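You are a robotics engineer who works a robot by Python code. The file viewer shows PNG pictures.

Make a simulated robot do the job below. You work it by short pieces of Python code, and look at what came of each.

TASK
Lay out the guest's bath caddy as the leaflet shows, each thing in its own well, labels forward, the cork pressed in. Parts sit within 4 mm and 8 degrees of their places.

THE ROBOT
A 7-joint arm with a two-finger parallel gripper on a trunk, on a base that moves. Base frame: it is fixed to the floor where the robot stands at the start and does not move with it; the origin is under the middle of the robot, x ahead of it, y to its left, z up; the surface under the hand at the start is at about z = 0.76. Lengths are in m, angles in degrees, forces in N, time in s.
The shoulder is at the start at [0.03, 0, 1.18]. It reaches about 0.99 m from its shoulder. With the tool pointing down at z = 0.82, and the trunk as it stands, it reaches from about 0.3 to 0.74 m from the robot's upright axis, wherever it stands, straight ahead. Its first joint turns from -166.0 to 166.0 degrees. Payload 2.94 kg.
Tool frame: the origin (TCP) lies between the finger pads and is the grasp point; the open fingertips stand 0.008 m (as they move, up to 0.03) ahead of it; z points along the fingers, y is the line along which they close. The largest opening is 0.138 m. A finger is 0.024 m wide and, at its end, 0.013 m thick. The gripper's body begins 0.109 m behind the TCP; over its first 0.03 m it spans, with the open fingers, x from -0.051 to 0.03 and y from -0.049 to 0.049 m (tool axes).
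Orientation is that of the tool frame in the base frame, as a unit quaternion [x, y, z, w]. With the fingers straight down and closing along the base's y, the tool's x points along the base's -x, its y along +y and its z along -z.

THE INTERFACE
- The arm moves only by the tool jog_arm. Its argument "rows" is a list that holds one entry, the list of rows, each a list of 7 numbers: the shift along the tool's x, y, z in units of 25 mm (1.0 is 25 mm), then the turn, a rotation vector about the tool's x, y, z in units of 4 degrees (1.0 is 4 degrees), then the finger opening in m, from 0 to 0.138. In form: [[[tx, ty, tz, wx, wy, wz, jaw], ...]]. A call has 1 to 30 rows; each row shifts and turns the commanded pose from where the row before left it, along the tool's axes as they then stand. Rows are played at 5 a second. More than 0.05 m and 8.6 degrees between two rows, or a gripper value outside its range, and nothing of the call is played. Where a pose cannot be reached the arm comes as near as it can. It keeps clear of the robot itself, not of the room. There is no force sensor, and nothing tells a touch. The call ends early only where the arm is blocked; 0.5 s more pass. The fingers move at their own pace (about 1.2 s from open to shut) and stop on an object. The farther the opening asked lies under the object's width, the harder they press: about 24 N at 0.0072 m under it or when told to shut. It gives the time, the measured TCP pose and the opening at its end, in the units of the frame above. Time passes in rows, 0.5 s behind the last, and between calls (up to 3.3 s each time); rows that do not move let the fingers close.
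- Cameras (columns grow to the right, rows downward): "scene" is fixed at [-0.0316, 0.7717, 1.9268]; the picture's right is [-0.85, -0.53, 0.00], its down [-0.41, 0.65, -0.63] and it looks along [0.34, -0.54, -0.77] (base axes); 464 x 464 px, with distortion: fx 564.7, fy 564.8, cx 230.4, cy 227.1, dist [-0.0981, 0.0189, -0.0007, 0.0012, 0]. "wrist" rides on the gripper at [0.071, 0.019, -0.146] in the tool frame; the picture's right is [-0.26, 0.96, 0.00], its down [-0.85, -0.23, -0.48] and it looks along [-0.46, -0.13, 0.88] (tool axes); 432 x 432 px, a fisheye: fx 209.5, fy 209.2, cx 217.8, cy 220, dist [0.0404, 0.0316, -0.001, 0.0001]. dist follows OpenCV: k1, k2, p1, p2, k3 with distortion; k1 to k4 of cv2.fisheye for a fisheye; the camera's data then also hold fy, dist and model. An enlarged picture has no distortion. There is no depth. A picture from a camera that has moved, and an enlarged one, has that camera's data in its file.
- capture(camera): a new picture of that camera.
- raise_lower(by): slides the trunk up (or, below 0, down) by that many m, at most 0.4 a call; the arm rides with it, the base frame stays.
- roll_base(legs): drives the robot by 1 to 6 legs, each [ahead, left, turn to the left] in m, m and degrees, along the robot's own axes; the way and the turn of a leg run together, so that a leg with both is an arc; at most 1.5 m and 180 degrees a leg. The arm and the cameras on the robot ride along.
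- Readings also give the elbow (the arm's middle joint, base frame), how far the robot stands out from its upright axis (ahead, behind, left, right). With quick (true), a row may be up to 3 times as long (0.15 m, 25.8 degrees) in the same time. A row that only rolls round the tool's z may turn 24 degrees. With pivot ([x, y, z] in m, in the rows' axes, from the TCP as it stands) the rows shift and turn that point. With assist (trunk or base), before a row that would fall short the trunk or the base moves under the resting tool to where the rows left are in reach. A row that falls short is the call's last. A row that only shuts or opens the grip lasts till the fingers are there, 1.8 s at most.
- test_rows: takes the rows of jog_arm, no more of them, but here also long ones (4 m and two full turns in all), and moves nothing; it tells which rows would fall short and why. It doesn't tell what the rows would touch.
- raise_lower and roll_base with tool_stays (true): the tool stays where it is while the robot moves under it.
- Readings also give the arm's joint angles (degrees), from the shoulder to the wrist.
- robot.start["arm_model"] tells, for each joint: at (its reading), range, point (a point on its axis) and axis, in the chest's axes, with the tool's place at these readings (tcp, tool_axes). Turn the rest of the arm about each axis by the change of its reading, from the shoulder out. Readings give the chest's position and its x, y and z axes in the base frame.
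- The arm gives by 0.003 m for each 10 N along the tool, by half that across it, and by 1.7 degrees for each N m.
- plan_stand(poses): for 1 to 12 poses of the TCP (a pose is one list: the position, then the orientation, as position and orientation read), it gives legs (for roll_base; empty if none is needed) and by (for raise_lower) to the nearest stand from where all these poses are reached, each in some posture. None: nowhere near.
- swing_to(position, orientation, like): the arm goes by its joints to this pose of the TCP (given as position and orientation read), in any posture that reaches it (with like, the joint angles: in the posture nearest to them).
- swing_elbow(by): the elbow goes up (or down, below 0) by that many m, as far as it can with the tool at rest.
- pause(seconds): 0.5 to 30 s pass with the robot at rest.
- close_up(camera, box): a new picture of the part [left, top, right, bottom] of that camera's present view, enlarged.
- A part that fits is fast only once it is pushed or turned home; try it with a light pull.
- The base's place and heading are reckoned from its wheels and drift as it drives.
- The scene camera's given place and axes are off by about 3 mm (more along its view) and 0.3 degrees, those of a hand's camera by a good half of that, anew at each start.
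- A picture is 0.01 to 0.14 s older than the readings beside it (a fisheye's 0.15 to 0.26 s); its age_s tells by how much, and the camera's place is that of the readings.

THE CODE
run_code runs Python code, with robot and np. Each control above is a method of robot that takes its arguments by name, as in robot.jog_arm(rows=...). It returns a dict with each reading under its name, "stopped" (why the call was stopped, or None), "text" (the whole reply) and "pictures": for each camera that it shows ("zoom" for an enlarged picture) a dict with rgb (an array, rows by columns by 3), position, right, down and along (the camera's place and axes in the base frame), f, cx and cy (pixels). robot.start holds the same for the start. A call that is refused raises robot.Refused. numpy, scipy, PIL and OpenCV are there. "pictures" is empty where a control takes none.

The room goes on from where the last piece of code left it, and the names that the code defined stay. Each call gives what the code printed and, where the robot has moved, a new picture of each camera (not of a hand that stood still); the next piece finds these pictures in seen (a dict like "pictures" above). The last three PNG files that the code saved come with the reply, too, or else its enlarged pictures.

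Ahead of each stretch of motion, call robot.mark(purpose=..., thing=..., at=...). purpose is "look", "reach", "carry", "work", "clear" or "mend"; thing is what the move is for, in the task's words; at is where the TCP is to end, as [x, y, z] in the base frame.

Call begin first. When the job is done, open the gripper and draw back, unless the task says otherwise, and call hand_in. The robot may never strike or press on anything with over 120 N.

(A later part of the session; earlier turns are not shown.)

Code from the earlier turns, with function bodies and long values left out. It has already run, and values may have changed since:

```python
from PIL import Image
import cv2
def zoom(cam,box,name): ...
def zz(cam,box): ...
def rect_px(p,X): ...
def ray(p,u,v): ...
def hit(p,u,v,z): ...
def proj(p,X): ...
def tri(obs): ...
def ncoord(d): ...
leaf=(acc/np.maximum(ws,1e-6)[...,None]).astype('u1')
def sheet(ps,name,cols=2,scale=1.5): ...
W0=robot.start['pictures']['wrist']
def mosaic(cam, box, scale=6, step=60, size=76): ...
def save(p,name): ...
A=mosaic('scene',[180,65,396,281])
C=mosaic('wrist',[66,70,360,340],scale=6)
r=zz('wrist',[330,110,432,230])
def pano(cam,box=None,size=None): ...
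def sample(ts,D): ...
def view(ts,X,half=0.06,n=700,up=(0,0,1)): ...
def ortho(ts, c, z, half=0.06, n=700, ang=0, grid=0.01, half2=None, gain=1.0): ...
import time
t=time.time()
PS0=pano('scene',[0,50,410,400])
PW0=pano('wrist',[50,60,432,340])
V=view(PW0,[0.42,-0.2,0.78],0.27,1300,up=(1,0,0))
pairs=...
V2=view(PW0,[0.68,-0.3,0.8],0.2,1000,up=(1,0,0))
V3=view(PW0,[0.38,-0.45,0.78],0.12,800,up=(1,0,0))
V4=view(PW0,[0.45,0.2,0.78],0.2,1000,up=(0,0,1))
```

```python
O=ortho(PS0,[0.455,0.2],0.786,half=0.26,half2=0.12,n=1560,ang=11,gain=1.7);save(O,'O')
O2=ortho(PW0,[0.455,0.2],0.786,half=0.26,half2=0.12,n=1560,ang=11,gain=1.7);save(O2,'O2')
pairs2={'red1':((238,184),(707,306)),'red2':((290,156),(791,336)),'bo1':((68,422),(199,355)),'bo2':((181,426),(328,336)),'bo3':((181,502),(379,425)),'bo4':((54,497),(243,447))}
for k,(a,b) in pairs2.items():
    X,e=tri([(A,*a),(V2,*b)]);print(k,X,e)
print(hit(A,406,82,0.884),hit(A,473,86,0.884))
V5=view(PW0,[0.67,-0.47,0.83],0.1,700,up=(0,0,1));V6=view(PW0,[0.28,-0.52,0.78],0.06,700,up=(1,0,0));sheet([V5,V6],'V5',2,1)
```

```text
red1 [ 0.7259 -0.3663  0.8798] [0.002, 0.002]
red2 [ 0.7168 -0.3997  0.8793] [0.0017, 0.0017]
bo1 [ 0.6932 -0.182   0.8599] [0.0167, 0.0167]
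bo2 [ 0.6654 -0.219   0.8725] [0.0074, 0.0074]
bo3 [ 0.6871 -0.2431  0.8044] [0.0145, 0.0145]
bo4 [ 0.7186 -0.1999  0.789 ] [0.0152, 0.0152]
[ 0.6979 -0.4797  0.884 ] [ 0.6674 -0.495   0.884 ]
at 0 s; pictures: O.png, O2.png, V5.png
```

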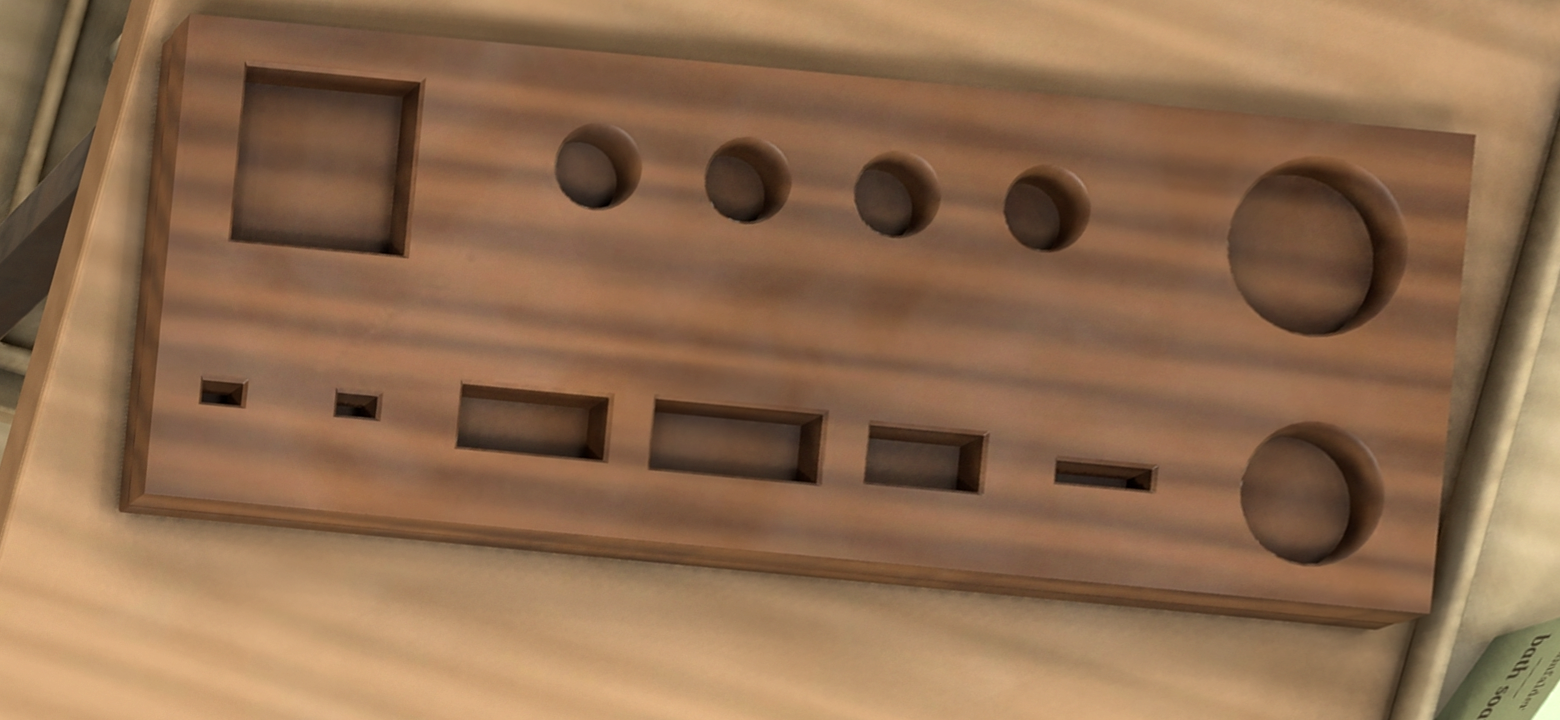

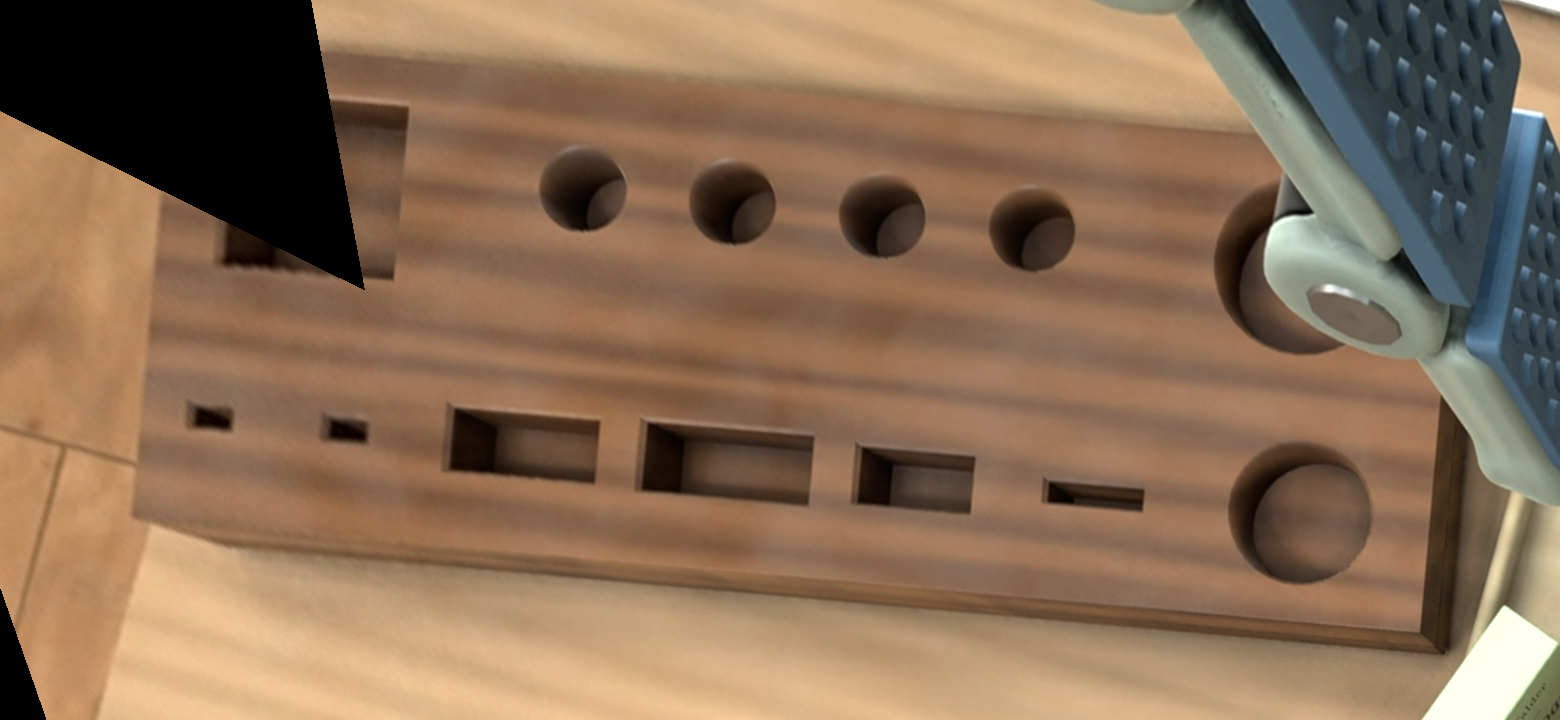

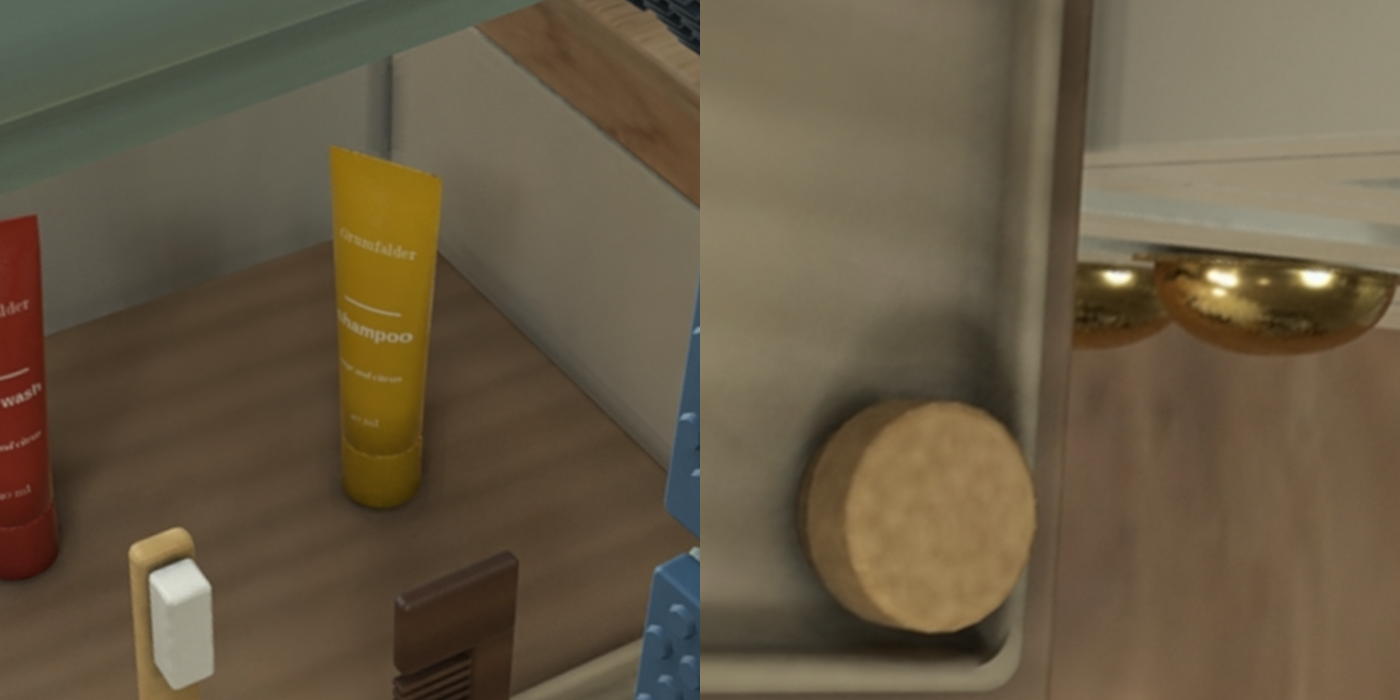

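```python
print(robot.start['text'])
print(robot.start['position'],robot.start['orientation'],robot.start['opening'])
r=robot.capture(camera='wrist');print(r['text']);print({k:v for k,v in r.items() if k not in('pictures','text')});print(r['pictures']['wrist']['position'])
F1=view(PW0,[0.367,-0.162,1.06],0.05,700,up=(1,0,0));F2=view(PW0,[0.367,-0.30,1.06],0.05,700,up=(1,0,0));sheet([F1,F2],'F',2,1)
PSa=pano('scene',[250,0,400,140])
F3=view(PSa,[0.367,-0.23,1.13],0.14,1100);save(F3,'F3')
L=leaf[430:760,1100:1470];L2=leaf[780:1080,170:610];L3=leaf[800:1080,760:1450]
Image.fromarray(np.vstack([np.hstack([cv2.resize(L,(740,660),interpolation=cv2.INTER_CUBIC),cv2.resize(L2,(968,660),interpolation=cv2.INTER_CUBIC)]),cv2.resize(np.clip(L3*1.6,0,255).astype('u1'),(1708,693),interpolation=cv2.INTER_CUBIC)])).save('L.png')
```

```text
clock: 0.0
position: [0.3672, -0.2312, 1.0512]
orientation: [0.0, 1.0, 0.0, 0.0]
opening: 0.1378
joint angles: [25.7, 13.7, -9.9, 116.5, 3.0, 50.0, -37.3]
elbow: [0.1353, -0.0551, 1.5225]
trunk travel left (down, up): [-0.4, 0.054]
robot x, y, heading: [0.0002, 0.0033, -0.1]
stands out: [0.418, 0.283, 0.283, 0.324]
chest position: [0.0006, -0.0019, 1.1808]
chest axes: [[1.0, 0.0, 0.0], [0.0, 1.0, 0.0], [0.0, 0.0, 1.0]]
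[0.3672, -0.2312, 1.0512] [0.0, 1.0, 0.0, 0.0] 0.1378
taken
{'stopped': None, 'taken': ''}
[ 0.2935 -0.211   1.1974]
at 0 s; pictures: F.png, F3.png, L.png
```

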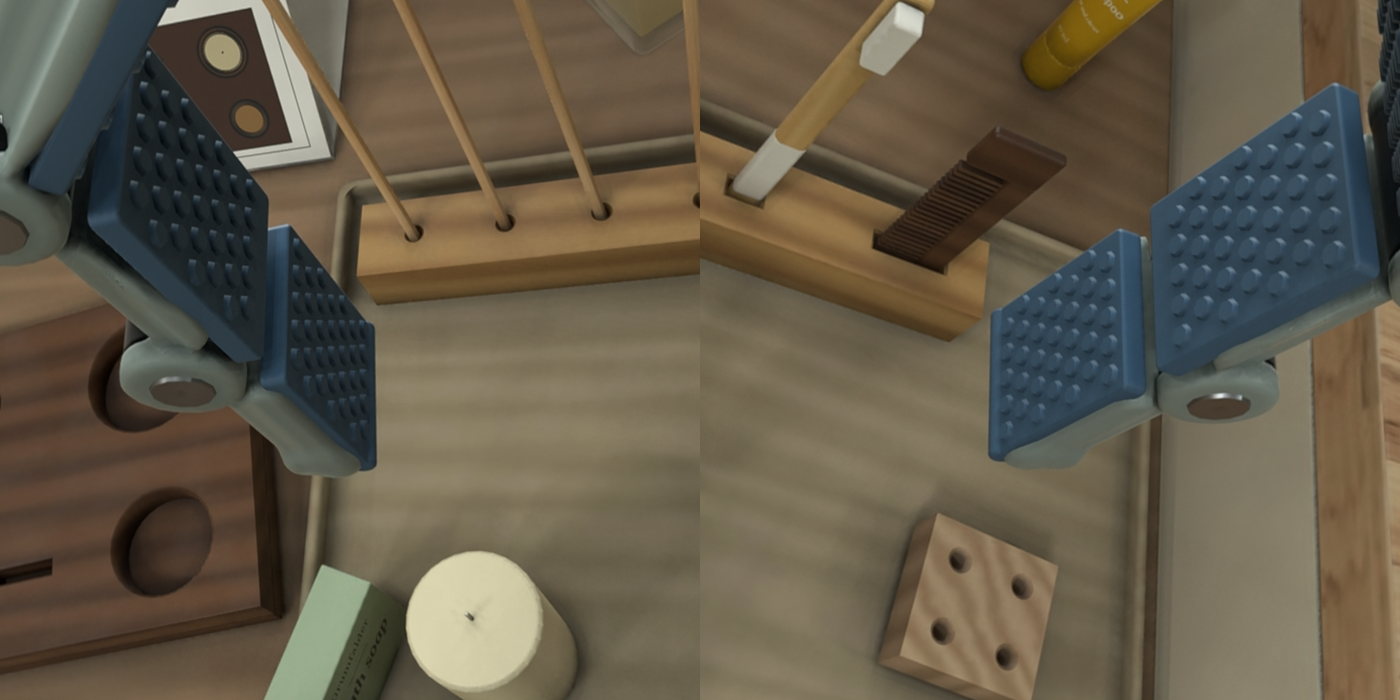

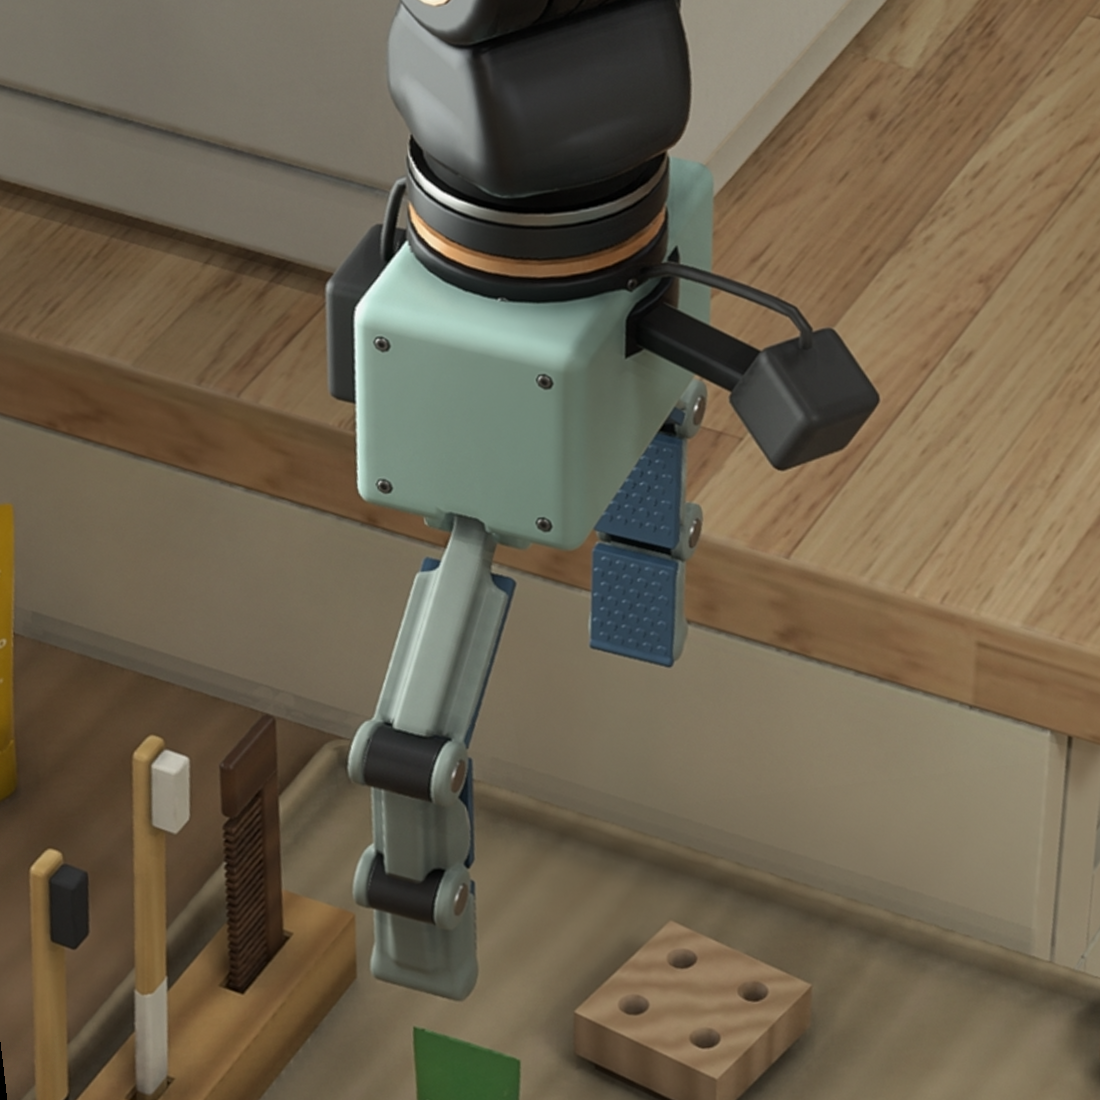

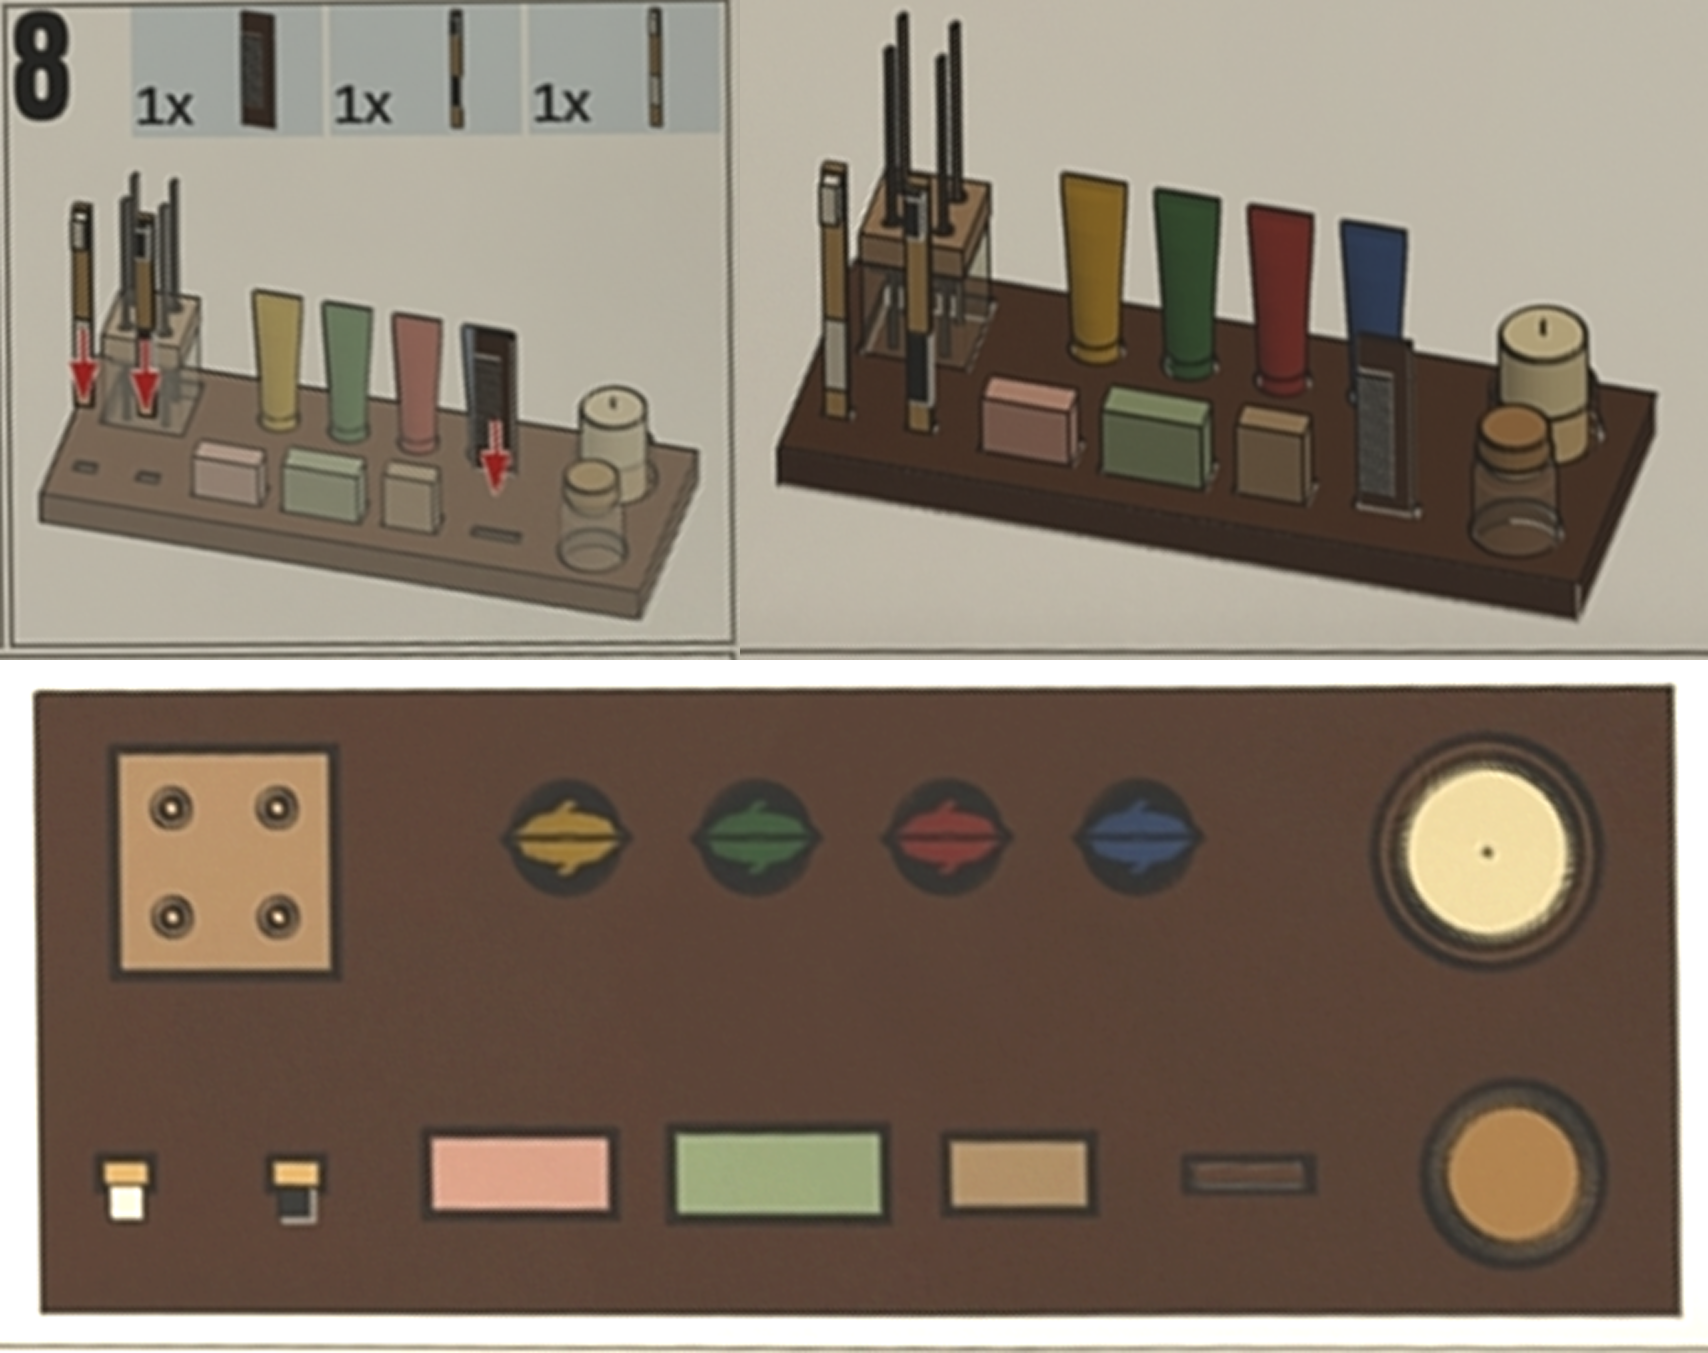

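```python
from scipy.spatial.transform import Rotation as Rot
from scipy.optimize import least_squares
def hity(p,u,v,y):
    d=ray(p,u,v);o=p['position'];return o+d*(y-o[1])/d[1]
def hitx(p,u,v,x):
    d=ray(p,u,v);o=p['position'];return o+d*(x-o[0])/d[0]
cam=W0['position'];tcp=cam+np.array([0.071,-0.019,-0.146])
print('tcp from cam',tcp)
for uv in [(418,231),(424,399),(290,460),(291,312),(452,207),(458,371),(660,280),(637,85)]: print('R',hity(F2,*uv,tcp[1]-0.069)-tcp)
for uv in [(289,227),(277,390),(376,467),(375,325),(269,199),(261,359),(105,218),(150,50)]: print('L',hity(F1,*uv,tcp[1]+0.069)-tcp)
for a,b in [((596,545),(418,231)),((671,558),(424,399)),((668,666),(290,460)),((590,648),(291,312))]:
    X,e=tri([(F3,*a),(F2,*b)]);print(X-tcp,e)
for a in [(381,344),(544,382),(384,486),(544,524)]: print('screw',hity(F3,*a,tcp[1]+0.049)-tcp)
print('table corner',hit(A,341,116,0.76),hit(A,1302,565,0.76),hit(A,0,388,0.76),hit(A,722,1290,0.76))
print('yellow',tri([(A,406,82),(V5,330,146)]),tri([(A,473,86),(V5,442,178)]))
print('cork',tri([(A,1184,526),(V6,241,517)]))
for a,b in [((68,422),(328,336)),((181,426),(379,425)),((181,502),(243,447)),((54,497),(199,355))]: print('bottle',tri([(A,*a),(V2,*b)]))
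G=mosaic('scene',[100,0,330,150],scale=5);save(G,'G')
```

```text
tcp from cam [ 0.3645 -0.23    1.0514]
R [ 0.0128 -0.069   0.0271]
R [-0.0117 -0.069   0.0275]
R [-0.0101 -0.069  -0.006 ]
R [ 0.0144 -0.069  -0.0066]
R [ 0.0127 -0.069   0.0346]
R [-0.0104 -0.069   0.0346]
R [-0.0124 -0.069   0.068 ]
R [ 0.0116 -0.069   0.0679]
L [0.0108 0.069  0.0294]
L [-0.0137  0.069   0.0317]
L [-0.01   0.069 -0.006]
L [ 0.0141  0.069  -0.0062]
L [0.0109 0.069  0.036 ]
L [-0.0119  0.069   0.0366]
L [-0.0139  0.069   0.0716]
L [0.0095 0.069  0.0669]
[ 0.0166 -0.0722  0.0247] [0.0019, 0.0019]
[-0.0077 -0.0706  0.0274] [0.0035, 0.0035]
[-0.0065 -0.0708 -0.0085] [0.0024, 0.0024]
[ 0.0177 -0.0713 -0.0095] [0.0015, 0.0015]
screw [0.0263 0.049  0.1668]
screw [-0.0156  0.049   0.1665]
screw [0.0264 0.049  0.125 ]
screw [-0.0156  0.049   0.1248]
table corner [ 0.7992 -0.5818  0.76  ] [ 0.2046 -0.5269  0.76  ] [ 0.827  -0.2907  0.76  ] [0.2452 0.0099 0.76  ]
yellow (array([ 0.7009, -0.4849,  0.8783]), [0.0011, 0.0011]) (array([ 0.6716, -0.5027,  0.8765]), [0.0009, 0.0009])
cork (array([ 0.2552, -0.4857,  0.7946]), [0.0019, 0.0019])
bottle (array([ 0.7322, -0.2241,  0.8277]), [0.0023, 0.0023])
bottle (array([ 0.6816, -0.2472,  0.8317]), [0.0024, 0.0024])
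bottle (array([ 0.6498, -0.1985,  0.8382]), [0.0005, 0.0005])
bottle (array([ 0.7068, -0.1761,  0.8289]), [0.0021, 0.0021])
at 0 s; pictures: G.png
```

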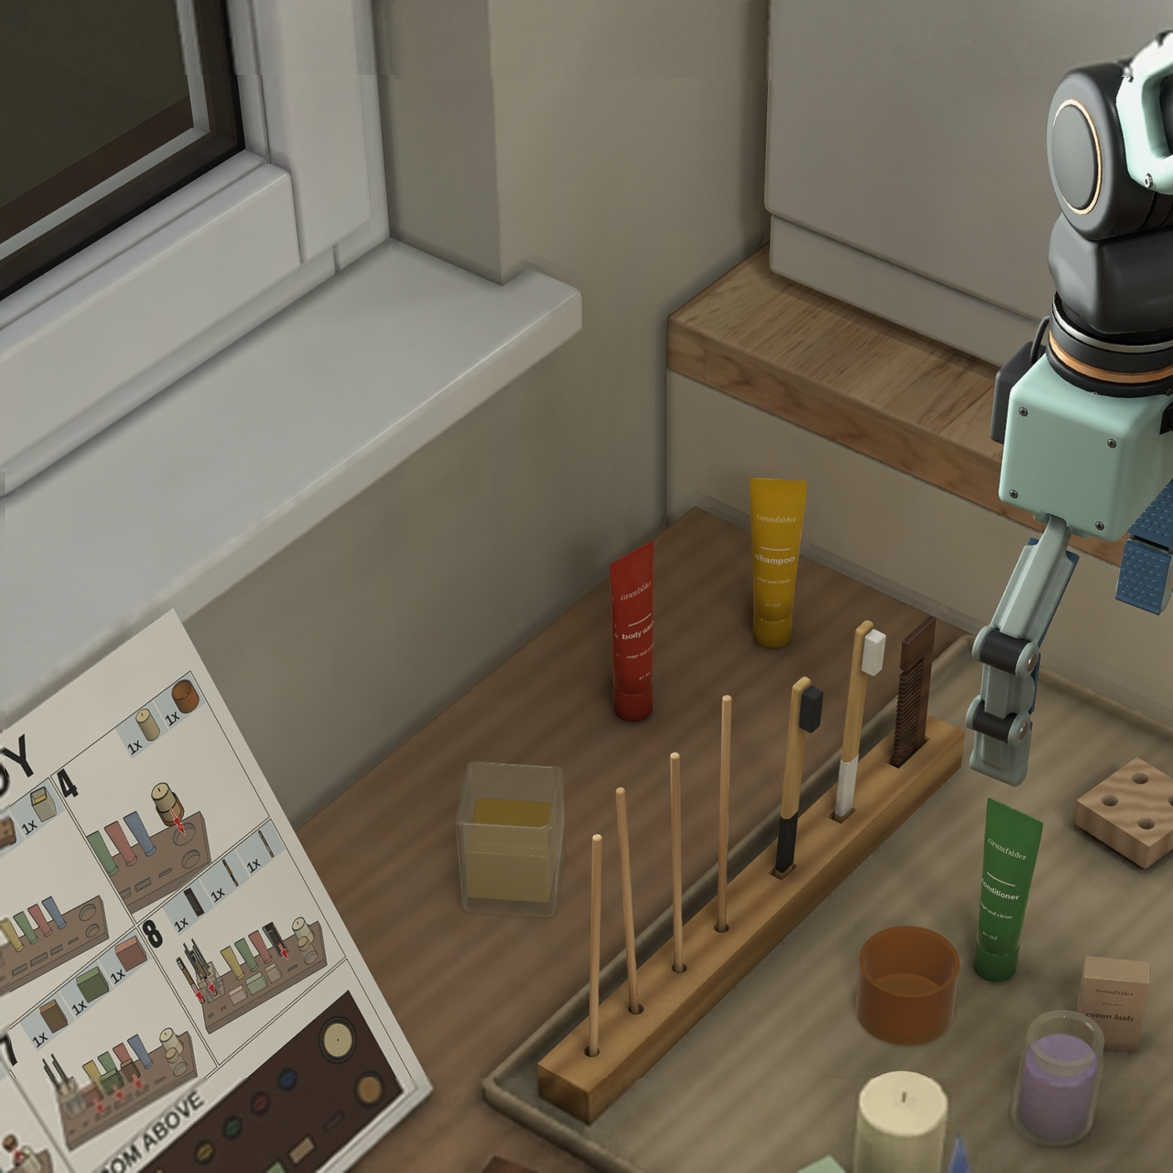

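```python
def Rtool(yaw,tilt=None):
    # fingers down, closing along base y turned by yaw; yaw=0: hand camera on the robot's side
    R=Rot.from_euler('z',yaw,degrees=True)*Rot.from_quat([0,1,0,0])
    if tilt is not None: R=R*Rot.from_rotvec(np.radians(tilt))
    return R
def pose(p,yaw): return [float(v) for v in p]+[float(v) for v in Rtool(yaw).as_quat()]
wells={k:O['w'](*v) for k,v in dict(diff=(328,160),yellow=(598,167),green=(748,181),red=(897,195),blue=(1047,209),cup=(1318,247),jar=(1312,493),comb=(1106,474),cotton=(926,458),gsoap=(739,441),pink=(535,421),black=(358,405),white=(224,392)).items()}
for k,v in wells.items(): print(k,v)
ps=[pose([0.686,-0.494,0.885],27),pose([0.721,-0.383,0.885],75),pose([0.72,-0.383,1.0],75),pose([0.69,-0.21,0.84],25),pose(list(wells['diff'][:2])+[1.07],6),pose(list(wells['diff'][:2])+[0.84],6),pose(list(wells['white'][:2])+[0.92],6),
pose([0.278,0.015,0.815],90),pose([0.32,-0.06,0.885],45),pose([0.335,-0.213,0.83],0),pose([0.255,-0.486,0.81],0),pose([0.338,-0.28,0.83],20)]
r=robot.plan_stand(poses=ps);print(r['text'])
for p in ps:
    print(np.round(p[:3],3),robot.plan_stand(poses=[p])['text'].replace('\n',' | '))
```

```text
diff [0.4916 0.3604 0.786 ]
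yellow [0.5064 0.2716 0.786 ]
green [0.5114 0.2217 0.786 ]
red [0.5163 0.172  0.786 ]
blue [0.5213 0.122  0.786 ]
cup [0.5261 0.031  0.786 ]
jar [0.4452 0.0173 0.786 ]
comb [0.4383 0.0859 0.786 ]
cotton [0.4321 0.1458 0.786 ]
gsoap [0.4258 0.2081 0.786 ]
pink [0.4193 0.2761 0.786 ]
black [0.4133 0.335  0.786 ]
white [0.409  0.3797 0.786 ]
legs: None
by: None
[ 0.686 -0.494  0.885] legs: [[0.075, -0.375, 0.0]] | by: -0.1
[ 0.721 -0.383  0.885] legs: [[0.075, -0.3, 0.0]] | by: -0.1
[ 0.72  -0.383  1.   ] legs: [[0.075, -0.3, 0.0]] | by: -0.1
[ 0.69 -0.21  0.84] legs: [[0.075, -0.15, 0.0]] | by: -0.1
[0.492 0.36  1.07 ] legs: [[0.0, 0.075, 0.0]] | by: 0.0
[0.492 0.36  0.84 ] legs: [[0.0, 0.075, 0.0]] | by: 0.0
[0.409 0.38  0.92 ] legs: [] | by: 0.0
[0.278 0.015 0.815] legs: [[0.0, 0.075, 0.0]] | by: 0.0
[ 0.32  -0.06   0.885] legs: [] | by: 0.0
[ 0.335 -0.213  0.83 ] legs: [] | by: 0.0
[ 0.255 -0.486  0.81 ] legs: [] | by: 0.0
[ 0.338 -0.28   0.83 ] legs: [] | by: 0.0
at 0 s; pictures: scene, wrist
```

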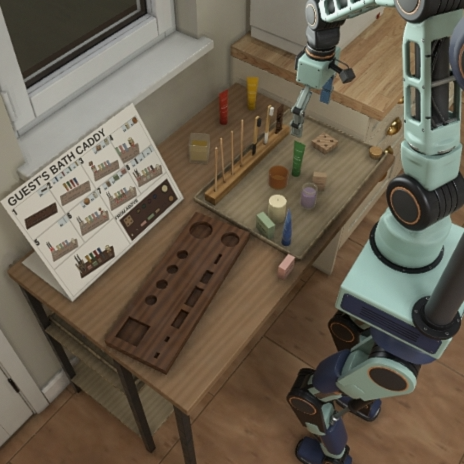

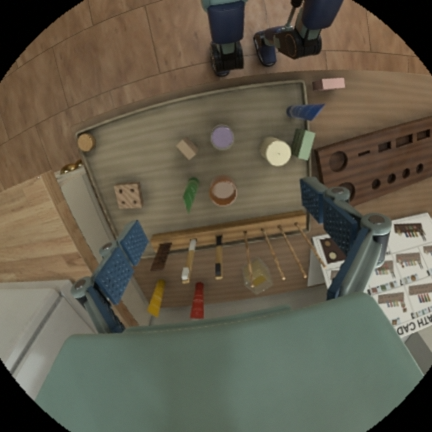

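```python
CUR=dict(p=np.array([0.3655,-0.2312,1.0512]),R=Rtool(0),jaw=0.138)
def row(p0,R0,p1,R1,jaw):
    t=R0.inv().apply(np.asarray(p1)-np.asarray(p0))/0.025
    w=np.degrees((R0.inv()*R1).as_rotvec())/4
    return [float(v) for v in t]+[float(v) for v in w]+[float(np.clip(jaw,0,0.138))]
def test(ways,shift=(0,0,0)):
    p,R=CUR['p'],CUR['R'];rows=[]
    for q,Q in ways:
        q=np.asarray(q,float)-np.asarray(shift)
        rows.append(row(p,R,q,Q,CUR['jaw']));p,R=q,Q
    return robot.test_rows(rows=[rows])
sh=(0.03,-0.18,0)
for nm,p,y in [('yellow',[0.686,-0.494,0.885],30),('yellow',[0.686,-0.494,0.885],-150),('red',[0.721,-0.383,0.885],75),('red',[0.721,-0.383,0.885],-105),('redhi',[0.70,-0.38,1.05],75),('bottle',[0.69,-0.21,0.84],25),('reed',[0.492,0.36,1.07],6),('diff',[0.492,0.36,0.84],6),('pink',[0.278,0.015,0.815],90),('pink',[0.278,0.015,0.815],-90),('blue',[0.32,-0.06,0.885],-45),('jar',[0.335,-0.213,0.83],0),('jar',[0.335,-0.213,0.83],90),('cork',[0.255,-0.486,0.81],0),('cotton',[0.338,-0.28,0.83],20)]:
    print(nm,y,test([(p,Rtool(y))],sh)['text'].replace('\n',' | '))
```

```text
yellow 30 every row is in reach
yellow -150 every row is in reach
red 75 every row is in reach
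red -105 every row is in reach
redhi 75 every row is in reach
bottle 25 every row is in reach
reed 6 every row is in reach
diff 6 every row is in reach
pink 90 would fall short: row 1 (row 1: joint 4 at its end (1 is at the shoulder); short by 0.206 m and 37.0 degrees; another posture of the arm reaches the last pose; with assist the robot looks for a place from which the rows are in reach)
pink -90 would fall short: row 1 (row 1: joint 4 at its end (1 is at the shoulder); short by 0.206 m and 37.0 degrees; another posture of the arm reaches the last pose; with assist the robot looks for a place from which the rows are in reach)
blue -45 every row is in reach
jar 0 every row is in reach
jar 90 every row is in reach
cork 0 every row is in reach
cotton 20 every row is in reach
at 0 s; pictures: scene, wrist
```

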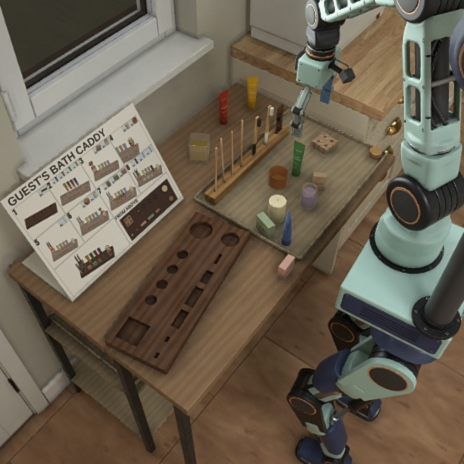

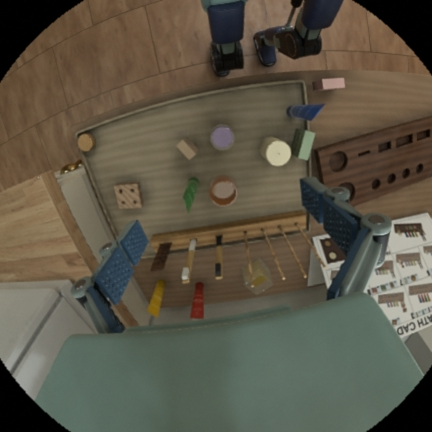

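```python
for sh in [(0.03,-0.18,0),(0.02,-0.2,0)]:
  print(sh)
  for nm,p,y in [('pink',[0.278,0.015,0.815],90),('pink',[0.278,0.015,0.815],-90),('pink',[0.278,0.015,0.815],0),('blue',[0.32,-0.06,0.885],-45),('blue',[0.32,-0.06,0.885],135),('gs',[0.385,-0.06,0.82],-25),('jar',[0.335,-0.213,0.81],0),('jar',[0.335,-0.213,0.95],0),('cotton',[0.338,-0.28,0.82],20),('yellow',[0.686,-0.494,0.885],30),('yellowhi',[0.686,-0.494,1.0],30),('red',[0.721,-0.383,0.885],75),('redhi',[0.721,-0.383,1.0],75),('reed',[0.505,0.375,1.07],6),('diff',[0.492,0.36,0.82],6)]:
    print(nm,y,test([([0.5,-0.2,1.0],Rtool(y/2)),([0.48,p[1],0.95],Rtool(y)),([p[0],p[1],0.95],Rtool(y)),(p,Rtool(y))],sh)['text'].replace('\n',' | '))
AM=robot.start['arm_model']
def fk(q):
    T=np.eye(4)
    for i in range(7):
        a=np.array(AM['axis'][i]);a/=np.linalg.norm(a);pt=np.array(AM['point'][i])
        Ri=Rot.from_rotvec(a*np.radians(q[i]-AM['at'][i])).as_matrix()
        Ti=np.eye(4);Ti[:3,:3]=Ri;Ti[:3,3]=pt-Ri@pt;T=T@Ti
    return T[:3,:3]@np.array(AM['tcp'])+T[:3,3],Rot.from_matrix(T[:3,:3]@np.array(AM['tool_axes']).T)
print(fk(robot.start['joint angles'])[0])
Rb=mosaic('scene',[270,200,464,464],scale=3);save(Rb,'Rb')
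```

```text
(0.03, -0.18, 0)
pink 90 every row is in reach
pink -90 every row is in reach
pink 0 every row is in reach
blue -45 every row is in reach
blue 135 every row is in reach
gs -25 every row is in reach
jar 0 every row is in reach
jar 0 every row is in reach
cotton 20 every row is in reach
yellow 30 every row is in reach
yellowhi 30 every row is in reach
red 75 every row is in reach
redhi 75 every row is in reach
reed 6 would fall short: row 4 (row 4: the arm is stretched; short by 0.079 m and 0.0 degrees; no clear posture reaches the last pose from here; it does with the base 0.071 m ahead and 0.071 to the left; it does with the tool turned by [12.0, -9.0, 0.0] degrees about the base axes; with assist the robot looks for a place from which the rows are in reach)
diff 6 every row is in reach
(0.02, -0.2, 0)
pink 90 every row is in reach
pink -90 every row is in reach
pink 0 every row is in reach
blue -45 every row is in reach
blue 135 every row is in reach
gs -25 every row is in reach
jar 0 every row is in reach
jar 0 every row is in reach
cotton 20 every row is in reach
yellow 30 every row is in reach
yellowhi 30 every row is in reach
red 75 every row is in reach
redhi 75 every row is in reach
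reed 6 would fall short: row 2, 3, 4 (row 2: the arm is stretched; short by 0.007 m and 0.0 degrees; no clear posture reaches the last pose from here; it does with the base 0.071 m ahead and 0.071 to the left; it does with the tool turned by [30.0, 3.0, 0.0] degrees about the base axes; with assist the robot looks for a place from which the rows are in reach)
diff 6 would fall short: row 4 (row 4: the arm is stretched; short by 0.045 m and 0.0 degrees; the last pose is in reach with the trunk moved by -0.05 m; with assist the robot looks for a place from which the rows are in reach)
[ 0.3658 -0.2311 -0.1288]
at 0 s; pictures: scene, wrist, Rb.png
```

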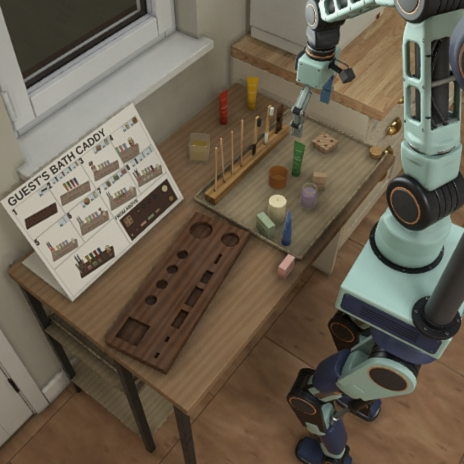

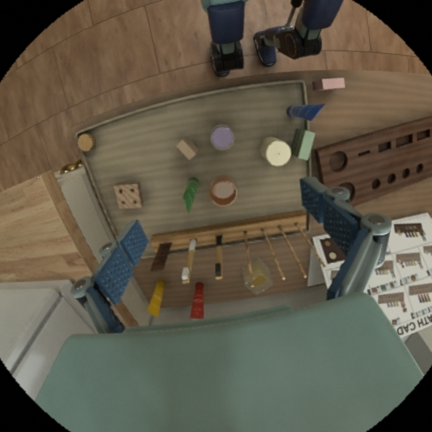

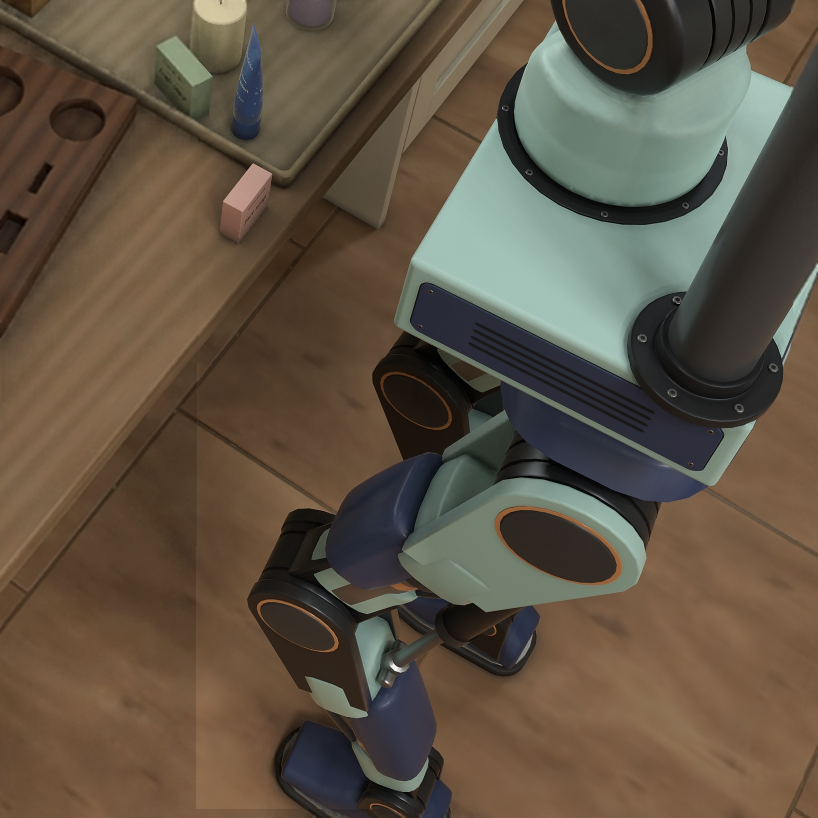

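```python
for sh in [(0.05,-0.16,0),(0.065,-0.16,0)]:
  print(sh)
  for nm,p,y in [('pink',[0.278,0.015,0.815],90),('pink',[0.278,0.015,0.815],-90),('pink',[0.278,0.015,0.815],0),('blue',[0.32,-0.06,0.885],-45),('blue',[0.32,-0.06,0.885],135),('gs',[0.385,-0.06,0.82],-25),('jar',[0.335,-0.213,0.81],0),('jar',[0.335,-0.213,0.95],0),('cotton',[0.338,-0.28,0.82],20),('yellow',[0.686,-0.494,0.885],30),('yellowhi',[0.686,-0.494,1.0],30),('red',[0.721,-0.383,0.885],75),('redhi',[0.721,-0.383,1.0],75),('reed',[0.505,0.375,1.07],6),('diff',[0.492,0.36,0.82],6)]:
    t=test([([0.5,-0.2,1.0],Rtool(y/2)),([0.48,p[1],0.95],Rtool(y)),([p[0],p[1],0.95],Rtool(y)),(p,Rtool(y))],sh)['text']
    if 'every' not in t: print(nm,y,t.replace('\n',' | '))
K1=view(PW0,[0.15,0.0,0.35],0.3,800,up=(1,0,0));
PSb=pano('scene',[270,270,400,464]);K2=view(PSb,[0.12,0.0,0.35],0.3,800);sheet([K1,K2],'K',2,1)
print('torso corners at y=0.14',hity(Rb,412,262,0.14),hity(Rb,395,322,0.14))
```

```text
(0.05, -0.16, 0)
pink 90 would fall short: row 4 (row 4: joint 4 at its end (1 is at the shoulder); short by 0.113 m and 0.0 degrees; another posture of the arm reaches the last pose; with assist the robot looks for a place from which the rows are in reach)
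pink -90 would fall short: row 4 (row 4: joint 4 at its end (1 is at the shoulder); short by 0.113 m and 0.0 degrees; another posture of the arm reaches the last pose; with assist the robot looks for a place from which the rows are in reach)
pink 0 would fall short: row 4 (row 4: joint 4 at its end (1 is at the shoulder); short by 0.101 m and 0.0 degrees; another posture of the arm reaches the last pose; with assist the robot looks for a place from which the rows are in reach)
blue -45 would fall short: row 3, 4 (row 3: joint 4 at its end (1 is at the shoulder); short by 0.005 m and 0.0 degrees; the last pose is in reach with the trunk moved by 0.05 m; with assist the robot looks for a place from which the rows are in reach)
blue 135 would fall short: row 3, 4 (row 3: joint 4 at its end (1 is at the shoulder); short by 0.005 m and 0.0 degrees; the last pose is in reach with the trunk moved by 0.05 m; with assist the robot looks for a place from which the rows are in reach)
jar 0 would fall short: row 3, 4 (row 3: joint 4 at its end (1 is at the shoulder); short by 0.004 m and 0.0 degrees; another posture of the arm reaches the last pose; with assist the robot looks for a place from which the rows are in reach)
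jar 0 would fall short: row 3, 4 (row 3: joint 4 at its end (1 is at the shoulder); short by 0.004 m and 0.0 degrees; the last pose is in reach with the trunk moved by -0.05 m; with assist the robot looks for a place from which the rows are in reach)
(0.065, -0.16, 0)
pink 90 would fall short: row 3, 4 (row 3: joint 4 at its end (1 is at the shoulder); short by 0.012 m and 0.0 degrees; another posture of the arm reaches the last pose; with assist the robot looks for a place from which the rows are in reach)
pink -90 would fall short: row 3, 4 (row 3: joint 4 at its end (1 is at the shoulder); short by 0.012 m and 0.0 degrees; another posture of the arm reaches the last pose; with assist the robot looks for a place from which the rows are in reach)
pink 0 would fall short: row 3, 4 (row 3: joint 4 at its end (1 is at the shoulder); short by 0.012 m and 0.0 degrees; another posture of the arm reaches the last pose; with assist the robot looks for a place from which the rows are in reach)
blue -45 would fall short: row 3, 4 (row 3: joint 4 at its end (1 is at the shoulder); short by 0.02 m and 0.0 degrees; the last pose is in reach with the trunk moved by -0.15 m; with assist the robot looks for a place from which the rows are in reach)
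blue 135 would fall short: row 3, 4 (row 3: joint 4 at its end (1 is at the shoulder); short by 0.02 m and 0.0 degrees; the last pose is in reach with the trunk moved by -0.15 m; with assist the robot looks for a place from which the rows are in reach)
jar 0 would fall short: row 3, 4 (row 3: joint 4 at its end (1 is at the shoulder); short by 0.019 m and 0.0 degrees; the last pose is in reach with the trunk moved by 0.05 m; with assist the robot looks for a place from which the rows are in reach)
jar 0 would fall short: row 3, 4 (row 3: joint 4 at its end (1 is at the shoulder); short by 0.019 m and 0.0 degrees; the last pose is in reach with the trunk moved by -0.1 m; with assist the robot looks for a place from which the rows are in reach)
torso corners at y=0.14 [0.1094 0.14   0.9964] [0.1097 0.14   0.9213]
at 0 s; pictures: scene, wrist, K.png
```

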